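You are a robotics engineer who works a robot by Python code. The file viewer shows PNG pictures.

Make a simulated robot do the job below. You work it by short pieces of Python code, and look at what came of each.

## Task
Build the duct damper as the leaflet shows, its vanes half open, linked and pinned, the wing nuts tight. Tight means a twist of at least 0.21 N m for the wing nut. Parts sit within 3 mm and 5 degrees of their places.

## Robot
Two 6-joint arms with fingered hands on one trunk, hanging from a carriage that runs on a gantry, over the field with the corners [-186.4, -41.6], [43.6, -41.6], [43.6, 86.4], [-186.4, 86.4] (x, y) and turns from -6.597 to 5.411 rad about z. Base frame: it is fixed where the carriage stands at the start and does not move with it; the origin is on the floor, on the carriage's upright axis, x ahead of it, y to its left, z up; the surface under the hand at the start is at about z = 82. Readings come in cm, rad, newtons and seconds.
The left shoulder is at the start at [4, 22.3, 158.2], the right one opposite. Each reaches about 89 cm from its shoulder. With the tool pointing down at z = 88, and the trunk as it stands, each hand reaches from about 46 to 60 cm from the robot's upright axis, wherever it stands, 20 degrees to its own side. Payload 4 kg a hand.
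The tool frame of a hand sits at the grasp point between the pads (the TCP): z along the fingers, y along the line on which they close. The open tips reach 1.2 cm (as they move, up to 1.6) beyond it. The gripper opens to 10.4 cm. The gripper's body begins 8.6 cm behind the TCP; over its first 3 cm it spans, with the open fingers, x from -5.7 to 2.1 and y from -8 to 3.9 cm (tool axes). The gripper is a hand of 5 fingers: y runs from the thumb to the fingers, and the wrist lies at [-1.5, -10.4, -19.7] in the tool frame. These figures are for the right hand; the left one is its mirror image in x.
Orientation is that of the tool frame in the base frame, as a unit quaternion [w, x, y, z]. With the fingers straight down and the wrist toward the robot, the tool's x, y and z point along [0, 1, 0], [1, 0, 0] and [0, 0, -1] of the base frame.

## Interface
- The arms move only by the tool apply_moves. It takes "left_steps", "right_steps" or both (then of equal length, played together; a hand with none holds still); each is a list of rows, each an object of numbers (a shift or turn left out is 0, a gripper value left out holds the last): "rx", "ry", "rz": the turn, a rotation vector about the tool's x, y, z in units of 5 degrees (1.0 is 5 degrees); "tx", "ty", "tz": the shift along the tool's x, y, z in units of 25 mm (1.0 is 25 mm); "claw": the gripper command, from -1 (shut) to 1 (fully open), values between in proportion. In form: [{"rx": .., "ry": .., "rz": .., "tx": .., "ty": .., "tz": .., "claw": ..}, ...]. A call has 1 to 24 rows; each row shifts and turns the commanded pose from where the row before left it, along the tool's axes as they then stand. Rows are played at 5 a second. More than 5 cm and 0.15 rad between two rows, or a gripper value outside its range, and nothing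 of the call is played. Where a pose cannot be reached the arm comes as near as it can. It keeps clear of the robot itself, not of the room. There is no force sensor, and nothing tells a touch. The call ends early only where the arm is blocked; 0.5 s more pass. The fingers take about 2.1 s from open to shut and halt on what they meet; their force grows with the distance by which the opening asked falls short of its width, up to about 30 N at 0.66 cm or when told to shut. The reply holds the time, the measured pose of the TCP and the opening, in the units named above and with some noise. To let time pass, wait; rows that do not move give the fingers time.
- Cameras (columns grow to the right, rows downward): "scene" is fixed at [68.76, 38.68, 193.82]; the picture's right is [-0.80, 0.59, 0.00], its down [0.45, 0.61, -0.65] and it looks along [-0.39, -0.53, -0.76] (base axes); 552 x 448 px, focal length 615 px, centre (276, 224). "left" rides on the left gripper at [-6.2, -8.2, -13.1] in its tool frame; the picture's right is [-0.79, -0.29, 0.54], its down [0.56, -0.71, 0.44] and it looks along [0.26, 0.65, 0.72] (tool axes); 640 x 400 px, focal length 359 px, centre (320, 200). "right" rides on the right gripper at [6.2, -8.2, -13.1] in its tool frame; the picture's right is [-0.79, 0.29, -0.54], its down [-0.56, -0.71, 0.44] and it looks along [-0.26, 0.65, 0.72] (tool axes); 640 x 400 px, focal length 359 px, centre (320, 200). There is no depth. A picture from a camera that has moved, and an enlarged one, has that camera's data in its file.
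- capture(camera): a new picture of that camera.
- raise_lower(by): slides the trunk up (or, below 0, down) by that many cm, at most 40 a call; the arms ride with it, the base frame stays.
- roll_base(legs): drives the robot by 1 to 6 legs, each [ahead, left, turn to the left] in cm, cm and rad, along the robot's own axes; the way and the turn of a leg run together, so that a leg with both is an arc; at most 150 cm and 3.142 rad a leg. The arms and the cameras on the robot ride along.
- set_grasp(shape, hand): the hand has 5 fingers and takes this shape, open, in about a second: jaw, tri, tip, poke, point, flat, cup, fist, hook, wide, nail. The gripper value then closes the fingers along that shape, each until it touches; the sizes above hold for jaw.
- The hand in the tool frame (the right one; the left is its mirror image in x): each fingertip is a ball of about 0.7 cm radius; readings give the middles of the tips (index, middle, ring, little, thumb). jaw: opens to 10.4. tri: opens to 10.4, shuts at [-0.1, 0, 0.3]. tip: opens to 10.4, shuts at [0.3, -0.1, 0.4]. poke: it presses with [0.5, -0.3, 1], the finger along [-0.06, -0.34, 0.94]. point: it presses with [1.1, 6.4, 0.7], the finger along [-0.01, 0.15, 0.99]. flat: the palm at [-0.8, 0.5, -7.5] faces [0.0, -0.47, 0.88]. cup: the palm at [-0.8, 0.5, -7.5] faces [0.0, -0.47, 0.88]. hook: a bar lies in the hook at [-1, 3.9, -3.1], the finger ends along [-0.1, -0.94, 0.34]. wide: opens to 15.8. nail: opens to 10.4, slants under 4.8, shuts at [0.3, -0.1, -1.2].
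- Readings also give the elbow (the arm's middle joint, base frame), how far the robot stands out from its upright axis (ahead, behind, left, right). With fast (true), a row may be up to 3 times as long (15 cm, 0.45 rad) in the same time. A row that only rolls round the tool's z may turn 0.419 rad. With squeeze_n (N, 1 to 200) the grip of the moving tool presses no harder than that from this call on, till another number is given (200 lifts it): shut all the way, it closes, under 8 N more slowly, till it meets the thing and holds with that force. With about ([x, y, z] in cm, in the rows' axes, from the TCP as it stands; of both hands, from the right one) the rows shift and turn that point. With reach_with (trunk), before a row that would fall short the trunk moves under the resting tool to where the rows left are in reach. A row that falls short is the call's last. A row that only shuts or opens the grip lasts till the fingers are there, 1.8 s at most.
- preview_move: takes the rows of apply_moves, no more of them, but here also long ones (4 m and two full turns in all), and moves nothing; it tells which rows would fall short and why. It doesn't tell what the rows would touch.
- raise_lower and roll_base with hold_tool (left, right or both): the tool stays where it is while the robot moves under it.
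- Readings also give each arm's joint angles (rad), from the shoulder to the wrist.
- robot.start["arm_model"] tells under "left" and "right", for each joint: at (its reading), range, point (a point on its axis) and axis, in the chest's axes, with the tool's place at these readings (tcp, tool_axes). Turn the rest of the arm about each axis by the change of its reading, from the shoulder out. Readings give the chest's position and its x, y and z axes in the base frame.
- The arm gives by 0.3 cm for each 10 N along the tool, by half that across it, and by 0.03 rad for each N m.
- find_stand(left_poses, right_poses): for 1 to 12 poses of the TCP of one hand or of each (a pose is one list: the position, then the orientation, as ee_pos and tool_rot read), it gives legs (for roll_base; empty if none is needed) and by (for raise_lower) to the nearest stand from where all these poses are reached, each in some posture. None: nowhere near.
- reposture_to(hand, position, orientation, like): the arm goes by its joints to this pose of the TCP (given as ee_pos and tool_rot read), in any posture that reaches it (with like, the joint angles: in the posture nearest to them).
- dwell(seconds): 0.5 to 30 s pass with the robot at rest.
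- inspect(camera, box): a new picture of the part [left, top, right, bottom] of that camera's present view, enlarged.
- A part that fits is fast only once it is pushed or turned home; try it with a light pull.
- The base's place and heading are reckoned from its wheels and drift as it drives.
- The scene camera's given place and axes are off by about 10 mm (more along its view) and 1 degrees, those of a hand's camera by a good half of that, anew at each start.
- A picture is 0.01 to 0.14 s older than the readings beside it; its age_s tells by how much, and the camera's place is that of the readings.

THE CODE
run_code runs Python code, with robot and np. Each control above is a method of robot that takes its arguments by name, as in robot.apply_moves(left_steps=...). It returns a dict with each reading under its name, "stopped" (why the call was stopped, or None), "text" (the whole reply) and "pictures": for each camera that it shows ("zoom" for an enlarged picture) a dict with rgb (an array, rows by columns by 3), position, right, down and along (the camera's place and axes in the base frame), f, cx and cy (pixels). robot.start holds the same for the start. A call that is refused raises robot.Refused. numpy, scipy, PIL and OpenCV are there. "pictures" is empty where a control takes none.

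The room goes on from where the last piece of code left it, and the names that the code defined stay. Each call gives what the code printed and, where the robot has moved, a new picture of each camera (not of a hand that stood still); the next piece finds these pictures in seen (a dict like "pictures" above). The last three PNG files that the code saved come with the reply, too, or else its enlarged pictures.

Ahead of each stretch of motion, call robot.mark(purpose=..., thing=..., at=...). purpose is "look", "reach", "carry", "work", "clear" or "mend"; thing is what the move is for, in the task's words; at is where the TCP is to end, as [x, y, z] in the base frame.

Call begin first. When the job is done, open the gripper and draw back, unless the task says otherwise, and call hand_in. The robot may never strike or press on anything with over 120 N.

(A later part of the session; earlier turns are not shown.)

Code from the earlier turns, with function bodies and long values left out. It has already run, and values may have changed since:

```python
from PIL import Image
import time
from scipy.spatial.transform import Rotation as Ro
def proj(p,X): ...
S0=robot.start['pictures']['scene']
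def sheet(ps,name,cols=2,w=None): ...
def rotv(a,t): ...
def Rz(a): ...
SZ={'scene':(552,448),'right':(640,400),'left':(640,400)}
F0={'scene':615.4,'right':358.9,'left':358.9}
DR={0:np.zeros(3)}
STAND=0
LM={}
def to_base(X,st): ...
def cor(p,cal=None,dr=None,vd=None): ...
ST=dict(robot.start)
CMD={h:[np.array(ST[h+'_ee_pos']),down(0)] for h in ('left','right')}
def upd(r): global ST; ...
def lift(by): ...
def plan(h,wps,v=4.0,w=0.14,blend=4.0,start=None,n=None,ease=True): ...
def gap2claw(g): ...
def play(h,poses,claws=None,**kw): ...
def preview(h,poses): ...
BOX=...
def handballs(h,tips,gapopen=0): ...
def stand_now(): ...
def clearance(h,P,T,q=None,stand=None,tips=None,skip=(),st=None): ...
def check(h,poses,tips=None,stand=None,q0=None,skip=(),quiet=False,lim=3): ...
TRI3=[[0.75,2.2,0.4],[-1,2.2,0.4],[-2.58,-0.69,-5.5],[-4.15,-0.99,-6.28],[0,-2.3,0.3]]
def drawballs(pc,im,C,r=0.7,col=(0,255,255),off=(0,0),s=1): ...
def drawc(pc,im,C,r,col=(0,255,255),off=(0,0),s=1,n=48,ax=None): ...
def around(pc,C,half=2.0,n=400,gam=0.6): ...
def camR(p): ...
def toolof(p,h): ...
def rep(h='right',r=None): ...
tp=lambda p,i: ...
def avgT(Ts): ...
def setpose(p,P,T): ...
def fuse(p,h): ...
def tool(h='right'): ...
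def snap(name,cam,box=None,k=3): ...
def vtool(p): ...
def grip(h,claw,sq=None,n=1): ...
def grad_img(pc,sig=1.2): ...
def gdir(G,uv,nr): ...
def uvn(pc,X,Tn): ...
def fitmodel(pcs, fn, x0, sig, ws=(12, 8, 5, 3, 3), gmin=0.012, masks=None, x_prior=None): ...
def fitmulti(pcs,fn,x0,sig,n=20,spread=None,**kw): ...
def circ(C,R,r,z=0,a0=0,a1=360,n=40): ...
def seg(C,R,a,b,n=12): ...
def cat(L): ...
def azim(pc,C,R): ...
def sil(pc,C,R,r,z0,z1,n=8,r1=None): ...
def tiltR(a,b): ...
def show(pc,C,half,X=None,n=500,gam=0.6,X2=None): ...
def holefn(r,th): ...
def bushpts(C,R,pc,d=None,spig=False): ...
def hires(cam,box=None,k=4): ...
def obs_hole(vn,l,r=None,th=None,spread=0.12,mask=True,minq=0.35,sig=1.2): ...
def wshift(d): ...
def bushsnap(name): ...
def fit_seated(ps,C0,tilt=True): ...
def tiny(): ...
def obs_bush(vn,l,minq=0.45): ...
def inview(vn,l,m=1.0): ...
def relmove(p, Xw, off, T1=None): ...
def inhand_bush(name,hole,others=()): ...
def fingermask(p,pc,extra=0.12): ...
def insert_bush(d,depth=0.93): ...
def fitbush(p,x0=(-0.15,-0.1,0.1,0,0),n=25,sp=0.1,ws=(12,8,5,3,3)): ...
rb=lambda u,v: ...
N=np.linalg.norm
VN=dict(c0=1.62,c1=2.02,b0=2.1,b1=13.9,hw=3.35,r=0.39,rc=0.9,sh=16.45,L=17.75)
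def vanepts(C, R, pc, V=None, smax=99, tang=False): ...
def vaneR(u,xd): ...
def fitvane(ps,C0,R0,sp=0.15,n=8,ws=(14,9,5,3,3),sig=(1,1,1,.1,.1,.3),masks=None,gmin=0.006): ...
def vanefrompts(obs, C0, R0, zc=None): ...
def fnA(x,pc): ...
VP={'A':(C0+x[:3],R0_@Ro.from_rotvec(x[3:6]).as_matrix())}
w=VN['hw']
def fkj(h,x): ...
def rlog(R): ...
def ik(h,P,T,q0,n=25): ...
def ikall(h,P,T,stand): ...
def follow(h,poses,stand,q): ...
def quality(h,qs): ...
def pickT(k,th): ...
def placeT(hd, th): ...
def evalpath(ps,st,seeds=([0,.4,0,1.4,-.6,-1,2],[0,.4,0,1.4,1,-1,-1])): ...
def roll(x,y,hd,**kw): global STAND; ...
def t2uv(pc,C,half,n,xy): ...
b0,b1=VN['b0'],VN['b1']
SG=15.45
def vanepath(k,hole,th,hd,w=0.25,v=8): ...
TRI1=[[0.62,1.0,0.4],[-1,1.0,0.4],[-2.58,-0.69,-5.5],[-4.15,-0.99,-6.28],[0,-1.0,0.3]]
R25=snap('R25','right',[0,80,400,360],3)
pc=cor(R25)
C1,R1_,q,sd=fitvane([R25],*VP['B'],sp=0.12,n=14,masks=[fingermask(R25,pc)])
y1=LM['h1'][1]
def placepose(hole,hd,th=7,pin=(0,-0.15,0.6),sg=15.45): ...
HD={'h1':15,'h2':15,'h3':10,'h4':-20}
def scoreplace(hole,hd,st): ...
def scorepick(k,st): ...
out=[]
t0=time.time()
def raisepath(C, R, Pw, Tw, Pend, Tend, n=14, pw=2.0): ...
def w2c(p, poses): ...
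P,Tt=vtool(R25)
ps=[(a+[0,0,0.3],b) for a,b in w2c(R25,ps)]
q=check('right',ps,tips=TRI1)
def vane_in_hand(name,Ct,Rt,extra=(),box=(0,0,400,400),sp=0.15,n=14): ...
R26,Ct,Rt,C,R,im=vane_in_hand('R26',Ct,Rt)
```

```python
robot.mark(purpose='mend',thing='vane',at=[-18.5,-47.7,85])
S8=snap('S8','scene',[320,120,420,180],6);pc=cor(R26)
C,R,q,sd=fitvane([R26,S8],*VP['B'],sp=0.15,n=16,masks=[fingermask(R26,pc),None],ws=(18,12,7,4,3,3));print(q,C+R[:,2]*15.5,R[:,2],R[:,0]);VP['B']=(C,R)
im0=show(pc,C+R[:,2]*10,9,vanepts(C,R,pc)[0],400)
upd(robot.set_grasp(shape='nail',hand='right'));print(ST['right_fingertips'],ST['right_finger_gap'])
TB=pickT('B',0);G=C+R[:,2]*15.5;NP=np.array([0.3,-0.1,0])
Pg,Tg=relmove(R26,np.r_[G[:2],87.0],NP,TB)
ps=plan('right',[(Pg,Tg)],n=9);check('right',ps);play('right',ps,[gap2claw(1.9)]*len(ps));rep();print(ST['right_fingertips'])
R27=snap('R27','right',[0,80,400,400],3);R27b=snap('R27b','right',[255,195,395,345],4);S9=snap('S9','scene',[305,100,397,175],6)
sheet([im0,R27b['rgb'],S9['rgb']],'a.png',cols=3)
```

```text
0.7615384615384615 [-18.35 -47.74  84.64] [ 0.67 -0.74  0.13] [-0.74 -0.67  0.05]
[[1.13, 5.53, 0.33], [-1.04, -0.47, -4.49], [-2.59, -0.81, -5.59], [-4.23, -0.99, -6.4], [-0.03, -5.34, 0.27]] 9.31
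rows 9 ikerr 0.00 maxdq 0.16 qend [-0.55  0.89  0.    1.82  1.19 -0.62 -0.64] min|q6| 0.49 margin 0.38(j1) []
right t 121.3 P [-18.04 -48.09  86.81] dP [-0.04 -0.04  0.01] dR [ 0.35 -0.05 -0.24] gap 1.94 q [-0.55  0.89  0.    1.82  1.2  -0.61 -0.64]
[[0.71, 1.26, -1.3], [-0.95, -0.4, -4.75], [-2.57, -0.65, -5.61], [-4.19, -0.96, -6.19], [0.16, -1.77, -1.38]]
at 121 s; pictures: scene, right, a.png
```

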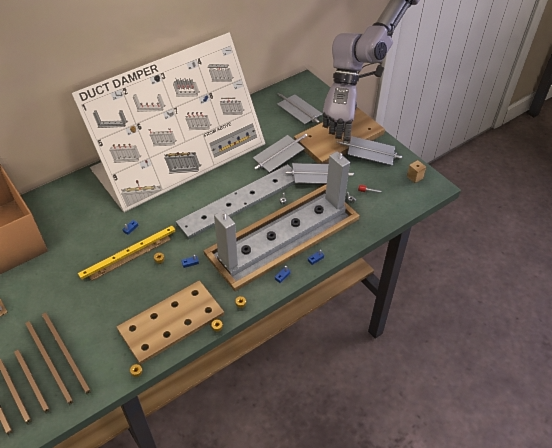

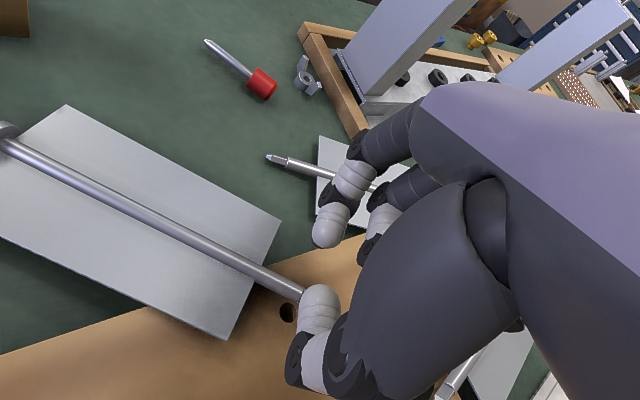

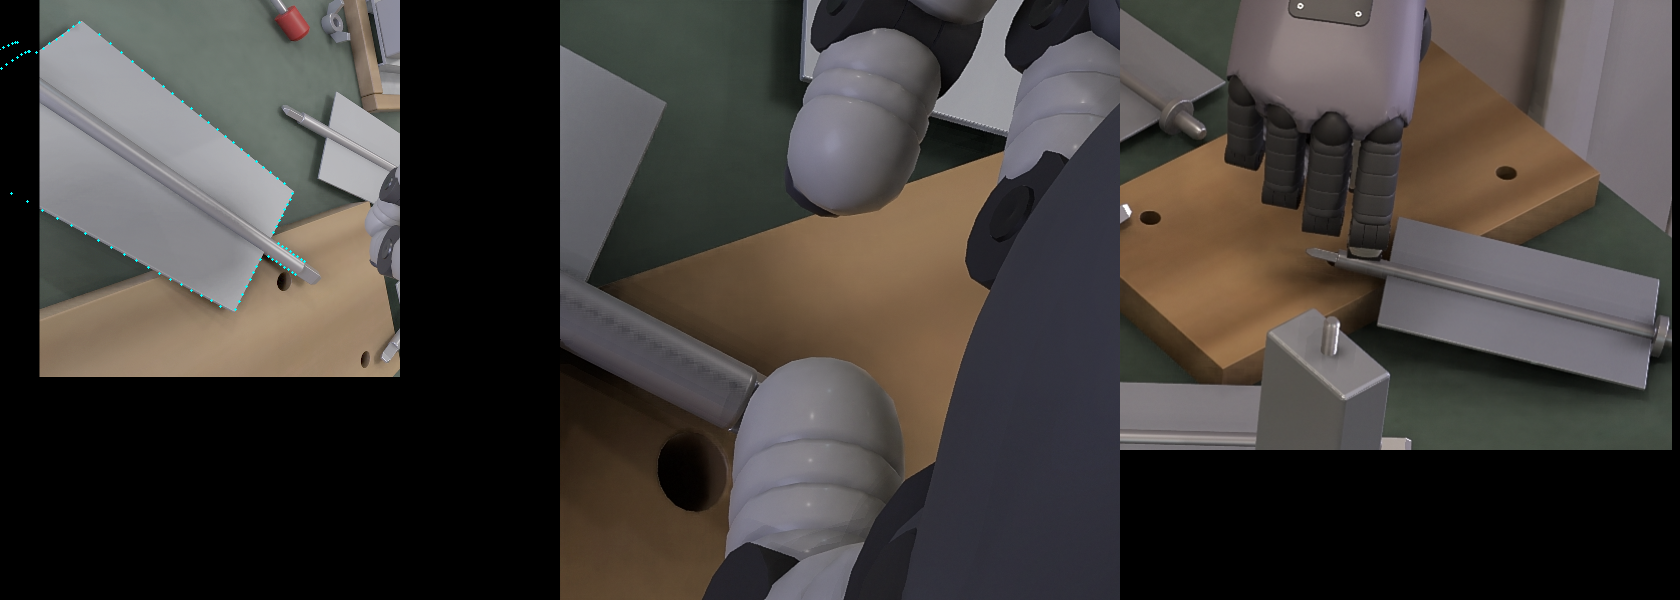

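```python
pc=cor(R27);C,R,q,sd=fitvane([R27,S9],*VP['B'],sp=0.05,n=5,masks=[fingermask(R27,pc),None]);VP['B']=(C,R);G=C+R[:,2]*15.45;print(q,G)
NP=np.array([0.43,-0.22,-1.33]);Pg,Tg=relmove(R27,np.r_[G[:2],84.0+0.65],NP,pickT('B',0))
ps=plan('right',[(Pg,Tg)],n=4);play('right',ps);rep();print(ST['right_fingertips'])
grip('right',-1,5);rep();print(ST['right_fingertips'])
R28=snap('R28','right',[0,80,420,400],3);pc=cor(R28);P,Tt=vtool(R28)
C1,R1_,q,sd=fitvane([R28],*VP['B'],sp=0.15,n=14,masks=[fingermask(R28,pc)],ws=(18,12,7,4,3,3))
print(q,'shaft pt in tool',Tt.T@(C1+R1_[:,2]*SG-P),'u',Tt.T@R1_[:,2],'x',R1_[:,0],'collar',C1+R1_[:,2]*1.8)
sheet([show(pc,P+Tt@NP,2.6,None,500),show(pc,C1+R1_[:,2]*10,9,vanepts(C1,R1_,pc)[0],500)],'a.png')
```

```text
0.6576923076923077 [-18.43 -47.81  84.56]
right t 122.6 P [-18.02 -47.88  83.41] dP [-0.1   0.09  0.09] dR [0.19 0.25 0.14] gap 1.93 q [-0.46  0.77  0.    1.7   1.2  -0.69 -0.78]
[[0.75, 1.71, -1.21], [-0.98, -0.47, -4.73], [-2.57, -0.76, -5.5], [-4.21, -0.99, -6.06], [0.16, -1.77, -1.38]]
right t 123.3 P [-18.04 -47.8   83.4 ] dP [-0.11  0.17  0.08] dR [0.2  0.23 0.14] gap 1.48 q [-0.46  0.77  0.    1.71  1.2  -0.69 -0.78]
[[0.7, 1.51, -1.2], [-0.98, -0.47, -4.73], [-2.57, -0.76, -5.5], [-4.21, -0.99, -6.06], [0.16, -1.15, -1.32]]
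0.4846153846153846 shaft pt in tool [ 0.39 -0.11 -1.14] u [-0.99  0.01 -0.12] x [-0.74 -0.67  0.11] collar [-27.61 -37.63  82.85]
at 123 s; pictures: scene, right, a.png
```

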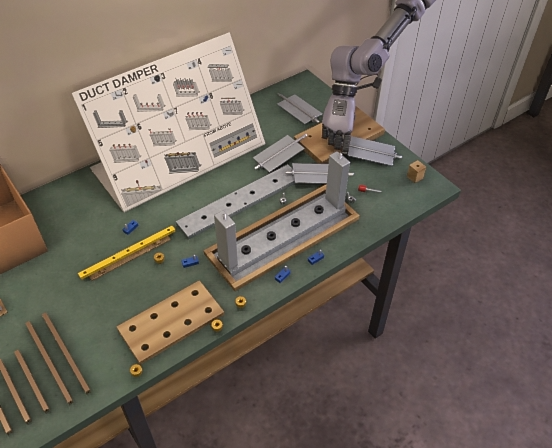

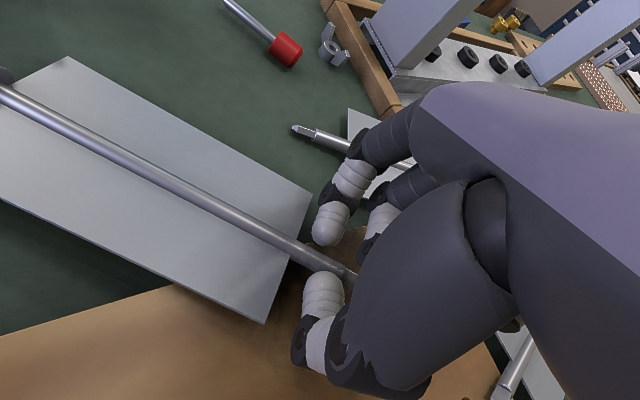

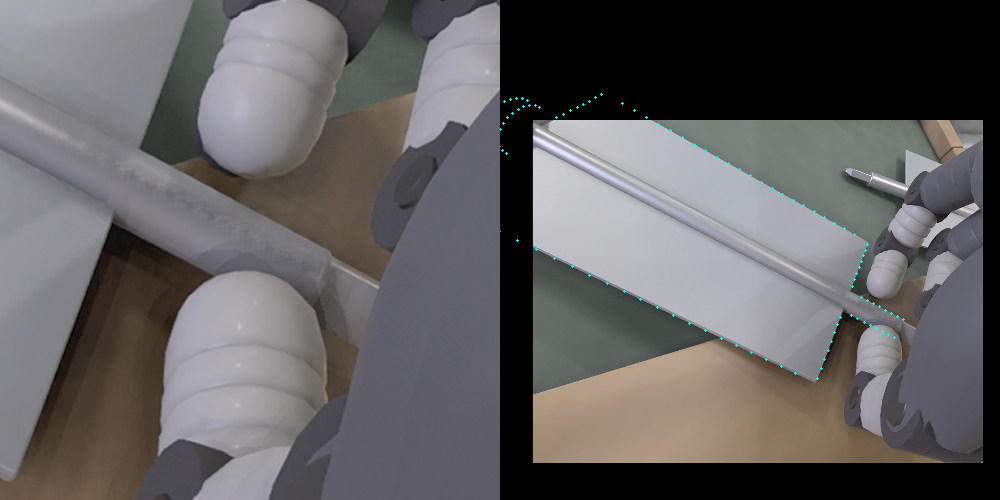

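```python
P0,T0=CMD['right']
play('right',[(P0+[0,0,0.15],T0)]*3,[-1]*3,squeeze_n=8);rep();print(ST['right_fingertips'])
def vane_in_hand(name,Ct,Rt,extra=(),box=(0,40,420,400),sp=0.15,n=14):
    p=snap(name,'right',list(box),3);pc=cor(p);P,Tt=vtool(p);ps_=[p]+list(extra)
    C,R,q,sd=fitvane(ps_,P+Tt@Ct,Tt@Rt,sp=sp,n=n,masks=[fingermask(p,pc)]+[None]*len(extra),ws=(18,12,7,4,3,3))
    Ct2,Rt2=Tt.T@(C-P),Tt.T@R
    print('q %.2f'%q,'pinch pt',Ct2+Rt2[:,2]*SG,'u_t',Rt2[:,2],'x_t',Rt2[:,0],'u_w',R[:,2],'stub',C)
    sheet([show(pc,P+Tt@NP,2.6,None,400),show(pc,C+R[:,2]*10,9,vanepts(C,R,pc)[0],400)],'a.png')
    return p,Ct2,Rt2,C,R
R29,Ct,Rt,C,R=vane_in_hand('R29',Tt.T@(C1-P),Tt.T@R1_)
```

```text
right t 124.4 P [-18.02 -47.83  83.42] dP [-0.09  0.14 -0.05] dR [0.15 0.28 0.18] gap 0.89 q [-0.46  0.77  0.    1.71  1.2  -0.69 -0.78]
[[0.66, 1.43, -1.15], [-0.98, -0.47, -4.73], [-2.57, -0.76, -5.5], [-4.2, -0.99, -6.22], [0.11, -0.57, -1.36]]
q 0.47 pinch pt [ 0.22  0.1  -1.46] u_t [-0.99  0.04 -0.13] x_t [-0.03 -1.   -0.09] u_w [ 0.7  -0.7   0.13] stub [-28.88 -36.68  82.89]
at 124 s; pictures: scene, right, a.png
```

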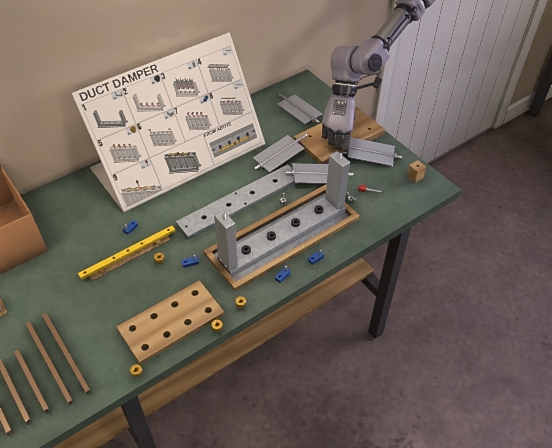

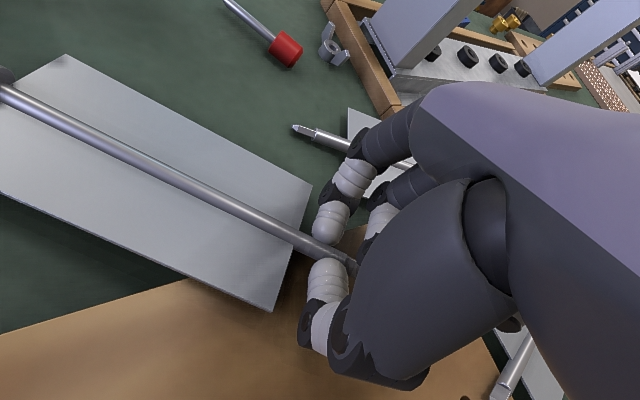

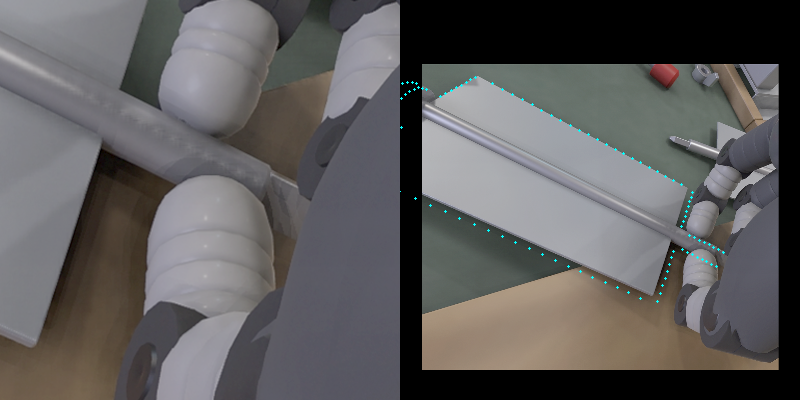

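```python
P,Tt=vtool(R29);c0=C1+R1_[:,2]*1.8
def arc(P,Tt,c0,angs,rise=0):
    out=[]
    for a in angs:
        Q=rotv(Tt[:,1],np.radians(a));Q=Q if (Q@(P-c0))[2]>(P-c0)[2] else Q.T
        out.append((c0+Q@(P-c0)+[0,0,rise*a],Q@Tt))
    return out
robot.mark(purpose='carry',thing='vane',at=[22.6,-33.4,99])
ps=w2c(R29,arc(P,Tt,c0,[1,2.5,4.5,6.5]));play('right',ps);rep();print(ST['right_fingertips'])
R30,Ct,Rt,C,R=vane_in_hand('R30',Tt.T@(C1-P),Tt.T@R1_,sp=0.25,n=25)
```

```text
right t 125.7 P [-17.99 -47.79  85.15] dP [0.03 0.06 0.11] dR [ 0.19  0.06 -0.1 ] gap 0.61 q [-0.55  0.77  0.    1.82  0.97 -0.59 -0.63]
[[0.69, 1.21, -1.31], [-0.97, -0.3, -5.79], [-2.7, -0.43, -6.51], [-4.29, -0.82, -7.05], [0.1, -0.49, -1.41]]
q 0.53 pinch pt [ 0.35  0.38 -0.9 ] u_t [-0.99  0.07 -0.12] x_t [-0.07 -1.    0.01] u_w [ 0.7  -0.67  0.23] stub [-28.89 -36.78  82.48]
at 126 s; pictures: scene, right, a.png
```

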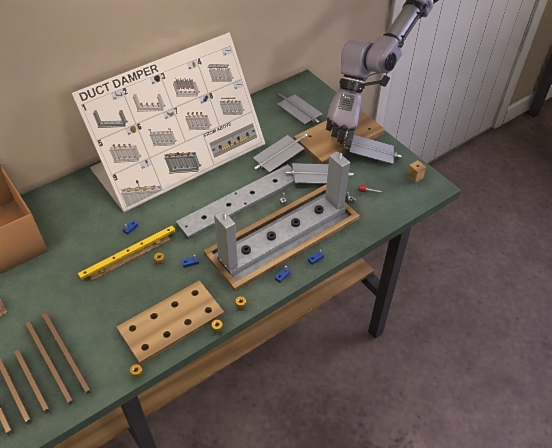

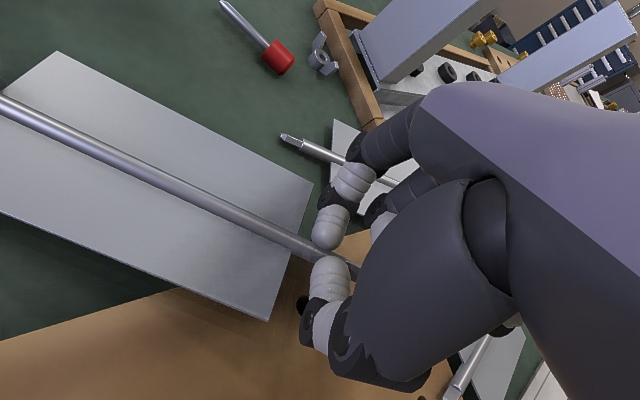

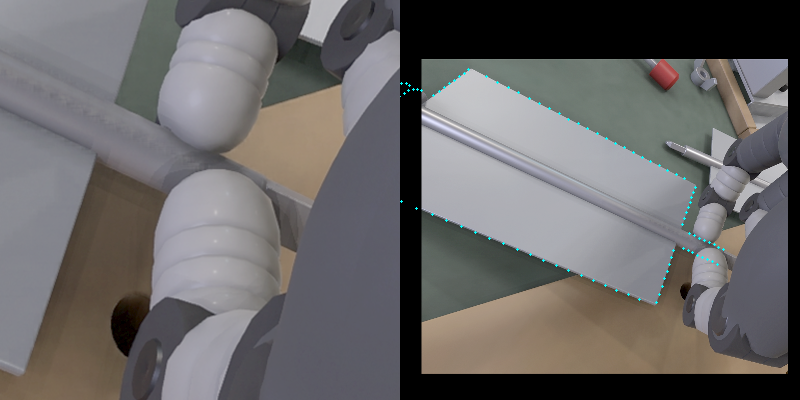

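```python
a0=R30;upd(robot.dwell(seconds=1.0));rep();print(ST['right_fingertips'])
R31,Ct2,Rt2,C,R=vane_in_hand('R31',Ct,Rt,sp=0.05,n=4)
S10=snap('S10','scene',[305,100,397,175],6);R31b=snap('R31b','right',[280,215,386,300],6)
sheet([R31b['rgb'],S10['rgb']],'b.png')
```

```text
right t 126.7 P [-18.   -47.79  85.14] dP [0.02 0.06 0.1 ] dR [ 0.2   0.07 -0.09] gap 0.6 q [-0.55  0.77  0.    1.82  0.97 -0.59 -0.63]
[[0.69, 1.21, -1.31], [-0.97, -0.3, -5.79], [-2.7, -0.48, -6.54], [-4.29, -0.82, -7.05], [-0.01, -0.52, -1.41]]
q 0.53 pinch pt [ 0.34  0.39 -0.88] u_t [-0.99  0.07 -0.11] x_t [-0.08 -1.    0.01] u_w [ 0.71 -0.67  0.23] stub [-28.96 -36.83  82.49]
at 127 s; pictures: scene, a.png, b.png
```

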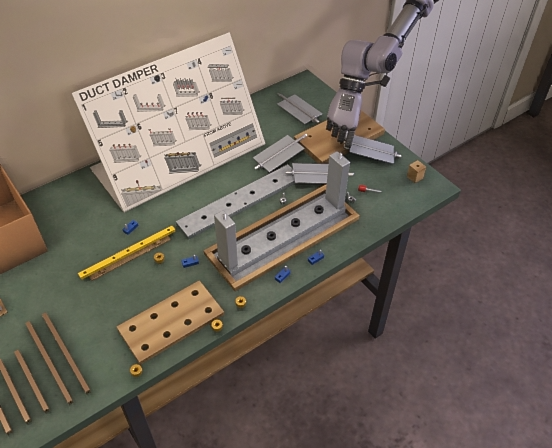

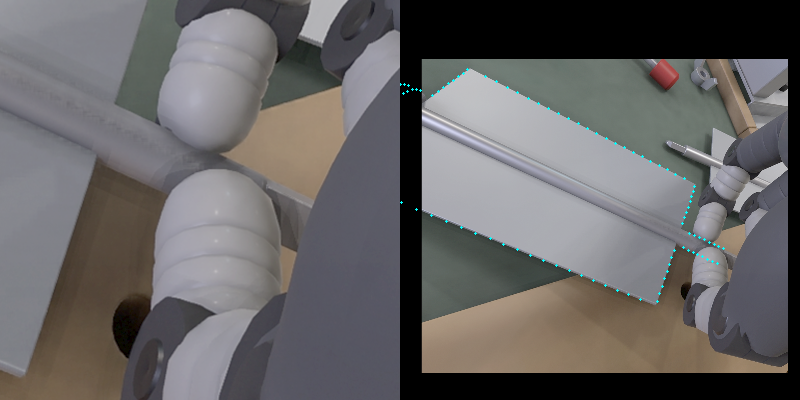

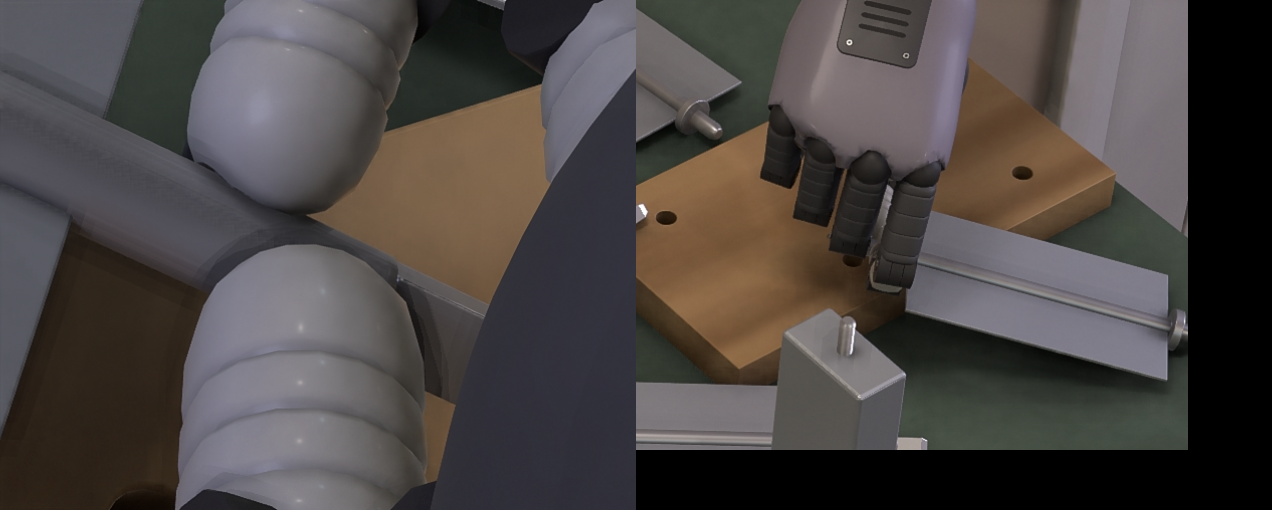

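```python
ZT=82.0
def lowest(u):
    # height of the stub tip's centre over the table when the vane (axis u) rests on it
    s=u[2];c=np.sqrt(max(1-s*s,0));return max(0.9*c-VN['c0']*s,0.39*c-0.3*s,0.22*c)
def upT(Rt,hd):
    # tool orientation that makes the held vane upright with its blade at heading hd
    a=np.radians(hd);x=np.array([np.cos(a),np.sin(a),0]);Rt=Rt if Rt[1,0]>0 else Rt@np.diag([-1,-1,1.])
    return np.c_[x,np.cross([0,0,1.],x),[0,0,1.]]@Rt.T
def polepath(Pw,Tw,Ct,Rt,Cend,Tend,ss,s_off=0.6,pw=1.6,zt=None):
    C0=Pw+Tw@Ct;out=[];zt=ZT if zt is None else zt
    yaw=np.arctan2(Tend[1,1],Tend[0,1])-np.arctan2(Tw[1,1],Tw[0,1]);yaw=(yaw+np.pi)%(2*np.pi)-np.pi
    rv=rlog(Tw.T@Rz(-yaw)@Tend);z00=C0[2]-zt-lowest(Tw@Rt[:,2])
    for s in ss:
        T=Rz(yaw*s**2)@Tw@Ro.from_rotvec(rv*s).as_matrix();u=T@Rt[:,2];k=np.clip((s-s_off)/(1-s_off),0,1)
        c=C0+(Cend-C0)*s**pw;c[2]=(zt+lowest(u)+z00*(1-s)+0.15*s)*(1-k**1.5)+Cend[2]*k**1.5
        out.append((c-T@Ct,T))
    return out
def eased(n):
    st=np.ones(n);st[0]=.5;st[-1]=.4;st[-2]=.8;return np.cumsum(st)/st.sum()
Ct,Rt=Ct2,Rt2;P,Tt=vtool(R31);Tend=upT(Rt,35);Cend=np.array([-20.5,-42.5,89.5])
ps=w2c(R31,polepath(P,Tt,Ct,Rt,Cend,Tend,np.r_[0.58*eased(9),0.58+0.42*eased(7)]))
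NAIL1=[[0.69,1.21,-1.31],[-0.97,-0.3,-5.79],[-2.7,-0.48,-6.54],[-4.29,-0.82,-7.05],[0,-0.52,-1.41]]
check('right',ps,tips=NAIL1);print(preview('right',ps)[:100]);PS=ps
play('right',ps[:9]);rep();print(ST['right_fingertips'])
R32,Ct2,Rt2,C,R=vane_in_hand('R32',Ct,Rt,sp=0.15,n=12)
```

```text
rows 16 ikerr 0.01 maxdq 0.31 qend [-0.8   0.3   0.    1.99 -1.8  -0.68  0.71] min|q6| 0.37 margin 0.33(j1) []
every row is in reach
right fingertips at the last pose, as now bent (base frame): [[-20.1, -41.8, 1
right t 128.9 P [-19.62 -46.32  94.89] dP [-0.07 -0.01  0.05] dR [ 0.34 -0.05  0.09] gap 0.51 q [-0.81  0.5   0.    1.93 -1.05 -0.39  0.57]
[[0.73, 1.15, -1.23], [-0.97, -0.3, -5.79], [-2.69, -0.39, -6.6], [-4.31, -0.72, -6.99], [-0.01, -0.52, -1.41]]
q 0.20 pinch pt [ 0.12  0.59 -0.41] u_t [-0.98  0.22  0.01] x_t [-0.21 -0.95  0.22] u_w [ 0.53 -0.37  0.76] stub [-27.66 -39.9   83.33]
at 129 s; pictures: scene, right, a.png
```

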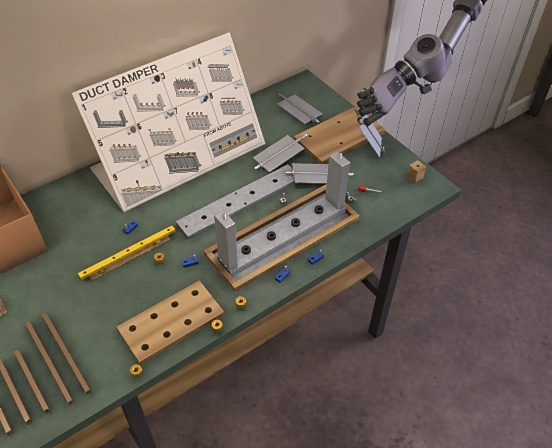

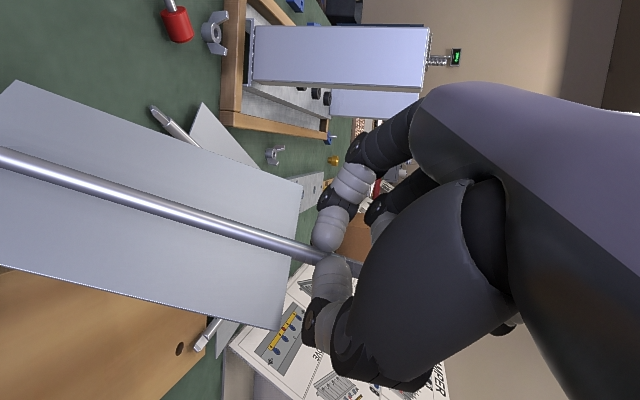

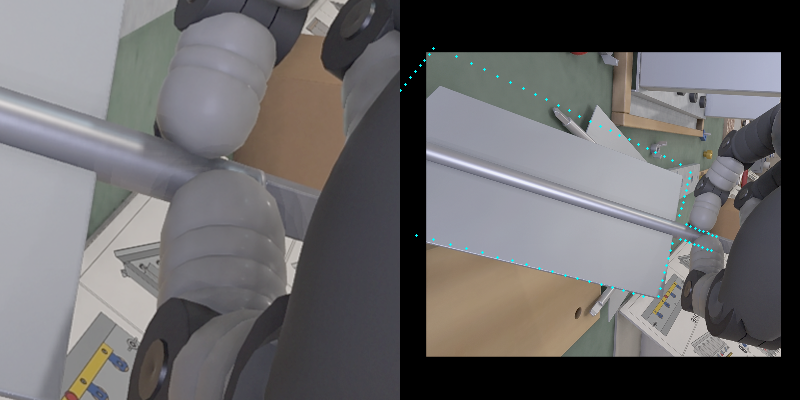

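```python
def nat(p,u,v):
    W,H=SZ[p['cam']];k=p['f']/F0[p['cam']];return ((u+.5-W/2)*k+p['cx']-.5,(v+.5-H/2)*k+p['cy']-.5)
S11=snap('S11','scene',[335,90,427,165],6);pc=cor(R32);P,Tt=vtool(R32)
o=[(pc,[-w,0,b1],nat(R32,301,186)),(pc,[w,0,b1],nat(R32,278,331)),(pc,[-w,0,b0],nat(R32,16,80))]
C,R,e=vanefrompts(o,P+Tt@Ct,Tt@Rt,[(SG,(P+Tt@(Ct+Rt[:,2]*SG))[2])])
C,R,q,sd=fitvane([R32,S11],C,R,sp=0.1,n=14,masks=[fingermask(R32,pc),None],ws=(18,12,7,4,3,3));Ct,Rt=Tt.T@(C-P),Tt.T@R
print(e,'q %.2f'%q,'pinch pt',Ct+Rt[:,2]*SG,'u_t',Rt[:,2],'x_t',Rt[:,0],'u_w',R[:,2],'stub',C)
sheet([show(pc,C+R[:,2]*10,9,vanepts(C,R,pc)[0],450),show(cor(S11),C+R[:,2]*9,9,vanepts(C,R,cor(S11))[0],450)],'a.png')
```

```text
1.3186475674739313 q 0.60 pinch pt [ 0.32  0.35 -0.86] u_t [-0.97  0.2  -0.14] x_t [-0.2  -0.98 -0.03] u_w [ 0.44 -0.29  0.85] stub [-26.76 -40.92  82.1 ]
at 129 s; pictures: a.png
```

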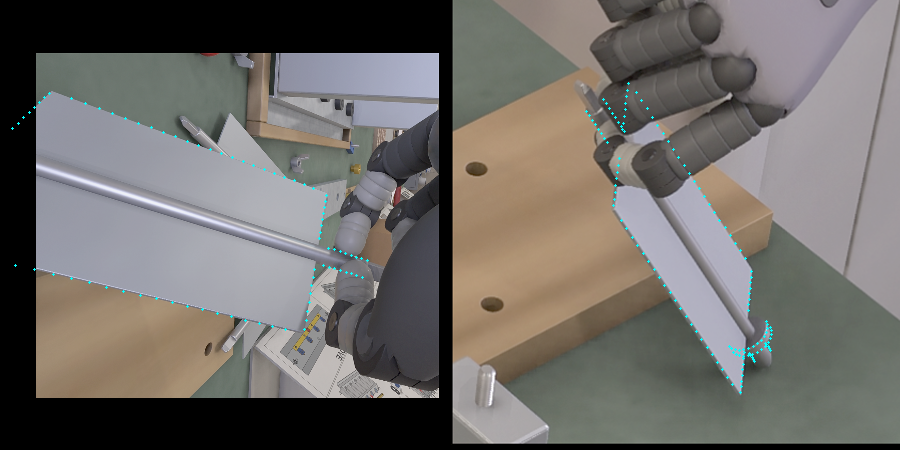

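```python
Tend=upT(Rt,35)
ps=w2c(R32,polepath(P,Tt,Ct,Rt,Cend,Tend,eased(9),s_off=0.25,pw=1.5));check('right',ps,tips=NAIL1);txt=preview('right',ps);print(txt[:100]);assert txt.startswith('every')
play('right',ps);rep();print(ST['right_fingertips'])
def scene_at(name,X,hw=46,hh=40):
    u,v=proj(cor(dict(S0,cam='scene')),X);return snap(name,'scene',[u-hw,v-hh,u+hw,v+hh],6)
def vane_in_hand(name,Ct,Rt,scene=True,n=20,sp=0.12):
    p=snap(name,'right',[0,20,420,400],3);pc=cor(p);P,Tt=vtool(p);C0,R0=P+Tt@Ct,Tt@Rt;G0=C0+R0[:,2]*SG
    pcs=[pc];mk=[fingermask(p,pc)]
    if scene: pcs.append(cor(scene_at(name+'s',C0+R0[:,2]*8)));mk.append(None)
    def pose(x):
        R=R0@Ro.from_rotvec(x[3:6]).as_matrix();return G0+x[:3]-R[:,2]*SG,R
    fn=lambda x,pc:vanepts(*pose(x),pc);sig=[.3,.3,.3,.2,.2,.3]
    best=fitmulti(pcs[:1],fn,np.zeros(6),sig,n=n,spread=[.05,.05,.05,sp*.6,sp*.6,sp],ws=(30,20,12,7,4,3),masks=mk[:1],gmin=0.006)
    x,q,sd=fitmodel(pcs,fn,best[0],sig,ws=(10,7,4,3,3),masks=mk,gmin=0.006,x_prior=np.zeros(6))
    C,R=pose(x);Ct2,Rt2=Tt.T@(C-P),Tt.T@R
    print('q %.2f/%.2f'%(best[1],q),'pinch pt',Ct2+Rt2[:,2]*SG,'u_t',Rt2[:,2],'x_t',Rt2[:,0],'u_w',R[:,2].round(3).tolist(),'stub',C)
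    sheet([show(c,C+R[:,2]*9,9.5,vanepts(C,R,c)[0],420) for c in pcs],'a.png')
    return p,Ct2,Rt2,C,R
R33,Ct,Rt,C,R=vane_in_hand('R33',Ct,Rt)
```

```text
rows 9 ikerr 0.00 maxdq 0.20 qend [-0.81  0.34  0.    1.96 -1.89 -0.72  0.95] min|q6| 0.41 margin 0.32(j1) []
every row is in reach
right fingertips at the last pose, as now bent (base frame): [[-20.0, -41.7, 1
right t 131.2 P [-20.28 -43.59 105.25] dP [-0.05 -0.12  0.23] dR [ 0.18 -0.19 -0.21] gap 0.5 q [-0.81  0.34  0.    1.97 -1.89 -0.72  0.94]
[[0.7, 1.11, -1.3], [-0.97, -0.3, -5.79], [-2.69, -0.39, -6.6], [-4.31, -0.72, -6.99], [0.13, -0.52, -1.46]]
q 0.48/0.47 pinch pt [ 0.48  0.25 -0.91] u_t [-0.97  0.16 -0.16] x_t [-0.15 -0.99 -0.06] u_w [-0.052, -0.0, 0.999] stub [-19.77 -42.57  89.53]
at 131 s; pictures: scene, right, a.png
```

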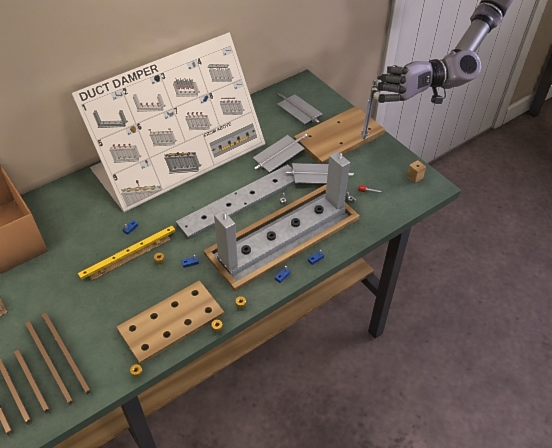

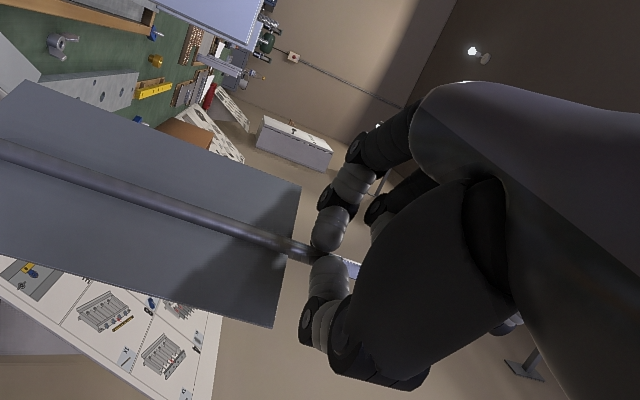

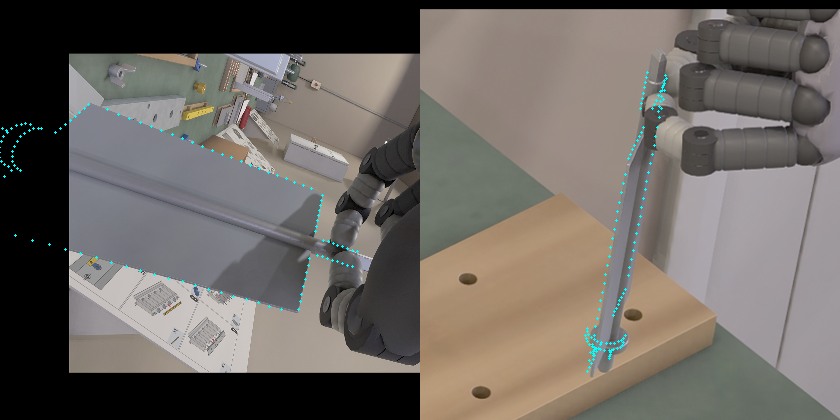

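```python
_hb=handballs
def handballs(h,tips,gapopen=0):
    B=_hb(h,tips);tips=np.array(tips);sx=1 if h=='right' else -1
    if tips[0][2]<-0.6:   # nail shape: joints stand further out
        for t,sg in ((tips[0],1),(tips[4],-1)):
            for k,r in ((1,0.85),(2,0.95)):
                B.append((t+np.array([0.1*sx,sg*0.95,-0.55])*k,r,'nailj'))
            B.append((t+np.array([0.2*sx,sg*2.8,-3.2]),1.1,'nailj'))
    return B
SP1=(-36,23,0.05,142.3);s0=stand_now();P0,T0=CMD['right'];qn=np.array(ST['right_joint angles']);w_=[]
for s in np.linspace(0,1,11):
    st=tuple(np.array(s0)+(np.array(SP1)-s0)*s);Rr=Rz(st[2]-s0[2]);Pn=Rr@(P0-[s0[0],s0[1],0])+[st[0],st[1],0];Tn=Rr@T0
    w_.append((clearance('right',Pn,Tn,qn,st,NAIL1)[0],(Pn+Tn@Ct).round(1).tolist()))
print(min(w_),w_[4][1],w_[-1][1])
NAIL2=[[0.7,1.9,-1.3]]+NAIL1[1:4]+[[0.1,-1.6,-1.4]]
def vaneplace(hole,hd,Ct,Rt,dz=0):
    T=upT(Rt,hd);g=LM['g'+hole[1]];return g+[0,0,dz-VN['c0']]-T@Ct,T
for hd in (30,38,45):
    Pq,Tq=vaneplace('h1',hd,Ct,Rt)
    ps=plan('right',[(Pq+[-9,12,4.5],Tq),(Pq+[-2,5,4],Tq),(Pq+[0,0,3.0],Tq)],start=(Pn,Tn))+[(Pq,Tq)]
    check('right',ps,tips=NAIL2,stand=SP1,q0=qn,lim=5)
```

```text
((9.3, 'pinblock', 'cam'), [-15.0, -34.0, 89.3]) [-13.4, -31.1, 89.3] [-4.0, -14.0, 89.3]
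rows 12 ikerr 0.01 maxdq 0.21 qend [ 0.08  0.64  0.    0.99 -2.31 -0.35  1.68] min|q6| 0.31 margin 0.39(j1) [(-0.5, 'postL', 'j6', 11), (0.3, 'studL', 'j6', 11), (1.0, 'postR', 'nailj', 11), (2.5, 'studR', 'nailj', 11)]
rows 12 ikerr 0.01 maxdq 0.26 qend [ 0.06  0.72  0.    1.02 -2.71 -0.33  2.12] min|q6| 0.27 margin 0.15(j5) [(0.5, 'studL', 'j6', 11), (1.3, 'postL', 'j6', 11), (1.5, 'postR', 'nailj', 11), (2.9, 'studR', 'nailj', 11)]
rows 12 ikerr 3.67 maxdq 0.29 qend [ 0.06  0.77  0.    1.03 -2.86 -0.37  2.47] min|q6| 0.27 margin 0.00(j5) [(-0.4, 'postL', 'wrist', 11), (-0.0, 'studL', 'wrist', 11), (1.9, 'postR', 'nailj', 11), (3.2, 'studR', 'tip0', 11)]
at 131 s; pictures: none, as the robot has not moved
```

```python
for hd in (14,20,24):
    Pq,Tq=vaneplace('h1',hd,Ct,Rt)
    ps=plan('right',[(Pq+[-9,12,4.5],Tq),(Pq+[-2,5,4],Tq),(Pq+[0,0,3.0],Tq)],start=(Pn,Tn))+[(Pq,Tq)]
    check('right',ps,tips=NAIL2,stand=SP1,q0=qn,lim=5)
roll(*SP1[:3]);rep();print(ST['right_fingertips'])
R34,Ct,Rt,C,R=vane_in_hand('R34',Ct,Rt,n=8,sp=0.05)
```

```text
rows 12 ikerr 0.01 maxdq 0.19 qend [ 0.16  0.47  0.    0.93 -1.79 -0.53  1.05] min|q6| 0.52 margin 0.40(j1) [(0.2, 'postR', 'nailj', 11), (1.6, 'studR', 'nailj', 11)]
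rows 12 ikerr 0.01 maxdq 0.21 qend [ 0.12  0.53  0.    0.96 -1.94 -0.45  1.23] min|q6| 0.43 margin 0.40(j1) [(0.5, 'postR', 'nailj', 11), (2.0, 'studR', 'nailj', 11), (2.4, 'postL', 'j6', 11), (4.4, 'studL', 'j6', 11)]
rows 12 ikerr 0.01 maxdq 0.21 qend [ 0.1   0.58  0.    0.97 -2.07 -0.4   1.39] min|q6| 0.38 margin 0.40(j1) [(0.7, 'postL', 'j6', 11), (0.7, 'postR', 'nailj', 11), (2.2, 'studR', 'nailj', 11), (2.5, 'studL', 'j6', 11)]
stand 2 [-35.94  22.97   0.05 142.42] [-35.98, 23.08, 0.047]
right t 133.8 P [ -4.49 -14.96 105.02] dP [ 0.11  0.05 -0.  ] dR [ 0.16 -0.17 -0.12] gap 0.49 q [-0.81  0.34  0.    1.97 -1.89 -0.72  0.94]
[[0.7, 1.11, -1.3], [-0.97, -0.3, -5.79], [-2.69, -0.39, -6.6], [-4.31, -0.72, -6.99], [0.13, -0.52, -1.46]]
q 0.49/0.56 pinch pt [ 0.47  0.32 -0.83] u_t [-0.97  0.18 -0.14] x_t [-0.17 -0.98 -0.04] u_w [-0.024, -0.012, 1.0] stub [ -4.18 -13.8   89.3 ]
at 134 s; pictures: scene, right, left, a.png
```

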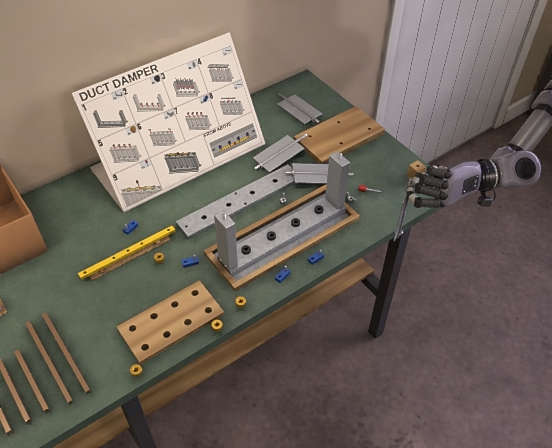

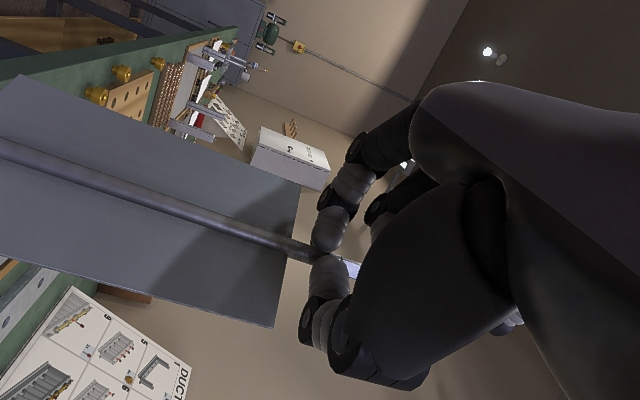

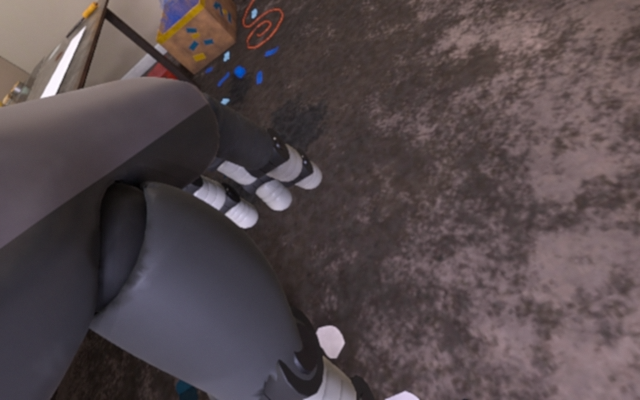

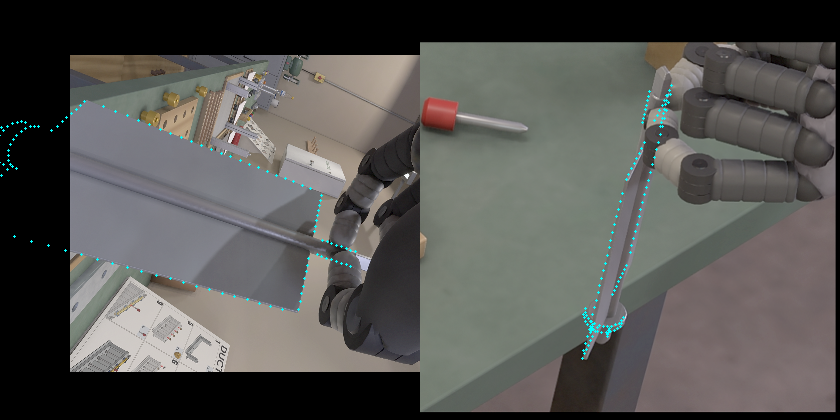

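```python
Pq,Tq=vaneplace('h1',20,Ct,Rt);Pq=to_base(Pq,STAND)
ps=plan('right',[(Pq+[-9,12,4.5],Tq),(Pq+[-2.5,5,4],Tq),(Pq+[-1.0,0.3,3.0],Tq)],v=3.2);check('right',ps,tips=NAIL1);txt=preview('right',ps);print(txt[:100]);assert txt.startswith('every')
play('right',ps);rep();print(ST['right_fingertips'])
def vane_over(name,Ct,Rt,hole):
    p=snap(name,'right',[0,0,420,400],3);pc=cor(p);P,Tt=vtool(p);C0,R0=P+Tt@Ct,Tt@Rt;G0=C0+R0[:,2]*SG
    def pose(x):
        R=R0@Ro.from_rotvec(x[3:6]).as_matrix();return G0+x[:3]-R[:,2]*SG,R
    fn=lambda x,pc:vanepts(*pose(x),pc)
    x,q,sd=fitmulti([pc],fn,np.zeros(6),[.2,.2,.2,.2,.2,.3],n=12,spread=[.05,.05,.05,.03,.03,.05],ws=(24,14,7,4,3),masks=[fingermask(p,pc)],gmin=0.006)
    C,R=pose(x);Ct2,Rt2=Tt.T@(C-P),Tt.T@R
    print('hand: q %.2f'%q,'pinch',Ct2+Rt2[:,2]*SG,'u_w',R[:,2].round(3).tolist(),'stub',C,sd[:3])
    ims=[show(pc,C+R[:,2]*9,9.5,vanepts(C,R,pc)[0],400)]
    sv=scene_at(name+'s',C+R[:,2]*7,46,46);sp=cor(sv);C0,R0=C,R;G0=C0+R0[:,2]*SG
    x,q,sd=fitmulti([sp],fn,np.zeros(6),[.6,.6,.001,.05,.05,.1],n=30,spread=[.25,.25,0,.015,.015,.03],ws=(8,5,3,3),gmin=0.006)
    Cs,Rs=pose(x);print('scene: q %.2f'%q,'u_w',Rs[:,2].round(3).tolist(),'stub',Cs,'hd',np.degrees(np.arctan2(Rs[1,0],Rs[0,0])).round(1),'top shift',x[:3],'to bush',LM['g'+hole[1]]-Cs)
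    ims+=[show(sp,Cs+Rs[:,2]*8,9.5,vanepts(Cs,Rs,sp)[0],400),show(sp,Cs,3,vanepts(Cs,Rs,sp)[0],400)]
    sheet(ims,'a.png',cols=3)
    return p,Ct2,Rt2,Cs,Rs
R35,Ct,Rt,Cs,Rs=vane_over('R35',Ct,Rt,'h1')
```

```text
rows 13 ikerr 0.00 maxdq 0.11 qend [ 0.06  0.54  0.    1.09 -1.76 -0.48  1.05] min|q6| 0.48 margin 0.39(j1) []
every row is in reach
right fingertips at the last pose, as now bent (base frame): [[22.2, -32.5, 10
right t 136.8 P [ 21.57 -34.25 102.38] dP [-0.01 -0.15  0.21] dR [ 0.19 -0.12 -0.03] gap 0.37 q [ 0.06  0.54  0.    1.1  -1.75 -0.47  1.05]
[[0.71, 1.18, -1.24], [-0.97, -0.3, -5.79], [-2.69, -0.39, -6.6], [-4.31, -0.72, -6.99], [-0.04, -0.39, -1.43]]
hand: q 0.49 pinch [ 0.46  0.4  -0.74] u_w [0.035, -0.012, 0.999] stub [ 21.18 -33.18  86.67] [0.06 0.05 0.02]
scene: q 0.70 u_w [0.014, -0.015, 1.0] stub [ 21.21 -33.09  86.66] hd -163.9 top shift [-0.3   0.05  0.  ] to bush [ 1.42 -0.37 -1.63]
at 137 s; pictures: scene, right, a.png
```

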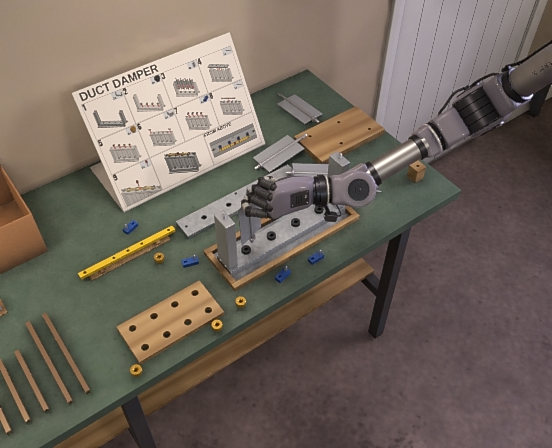

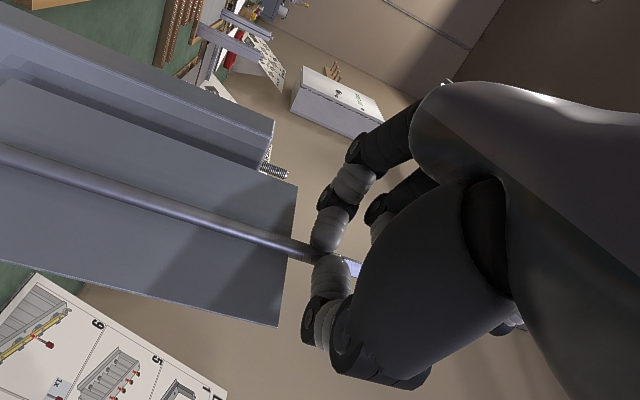

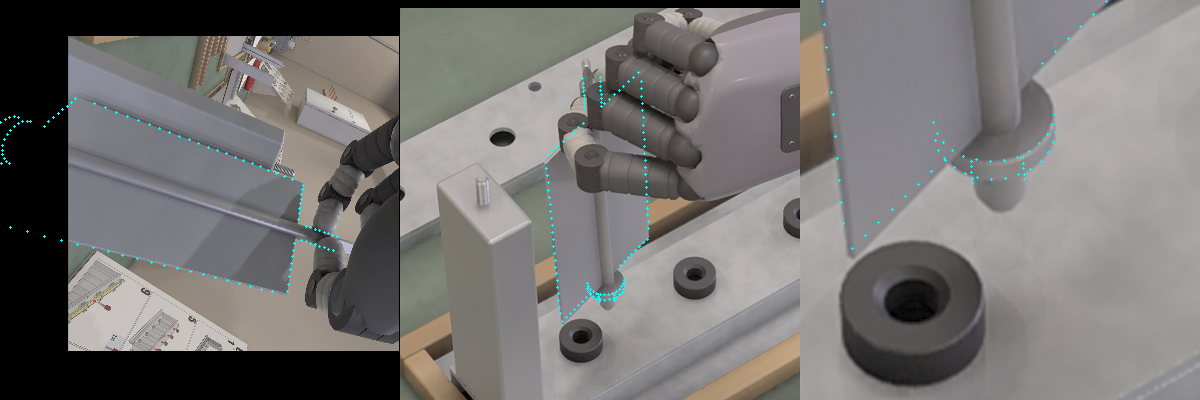

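```python
def vane_insert(p,Cs,Rs,hole,dzs=(1.0,0.4,-0.3,-0.9,-1.4,-1.62)):
    P,Tt=vtool(p);Pc,Tc=p['cmd'];Rb=Rz(-DR[p['st']][2]);g=LM['g'+hole[1]]
    ax=np.cross(Rs[:,2],[0,0,1.]);Q=rotv(ax,np.arcsin(N(ax))) if N(ax)>1e-6 else np.eye(3)
    arm=Q@(P-Cs);Tn=Rb@Q@Rb.T@Tc
    return [(Pc+Rb@(g+[0,0,dz]+arm-P),Tn) for dz in dzs]
ps=vane_insert(R35,Cs,Rs,'h1');ps=[((CMD['right'][0]+ps[0][0])/2,ps[0][1])]+ps
play('right',ps);rep();print(ST['right_fingertips'])
R36,Ct,Rt,Cs,Rs=vane_over('R36',Ct,Rt,'h1')
```

```text
right t 138.5 P [ 22.9  -34.34  99.24] dP [ 0.11 -0.1   0.29] dR [ 0.24 -0.18 -0.11] gap 0.37 q [ 0.15  0.51  0.    0.91 -2.04 -0.51  1.31]
[[0.71, 1.18, -1.24], [-0.97, -0.3, -5.79], [-2.69, -0.39, -6.6], [-4.31, -0.72, -6.99], [-0.06, -0.46, -1.3]]
hand: q 0.48 pinch [ 0.38  0.41 -0.76] u_w [0.026, 0.004, 1.0] stub [ 22.64 -33.5   83.6 ] [0.06 0.05 0.02]
scene: q 0.68 u_w [0.007, 0.001, 1.0] stub [ 22.5  -33.32  83.59] hd -161.8 top shift [-0.43  0.14  0.  ] to bush [ 0.12 -0.14  1.44]
at 139 s; pictures: scene, right, a.png
```

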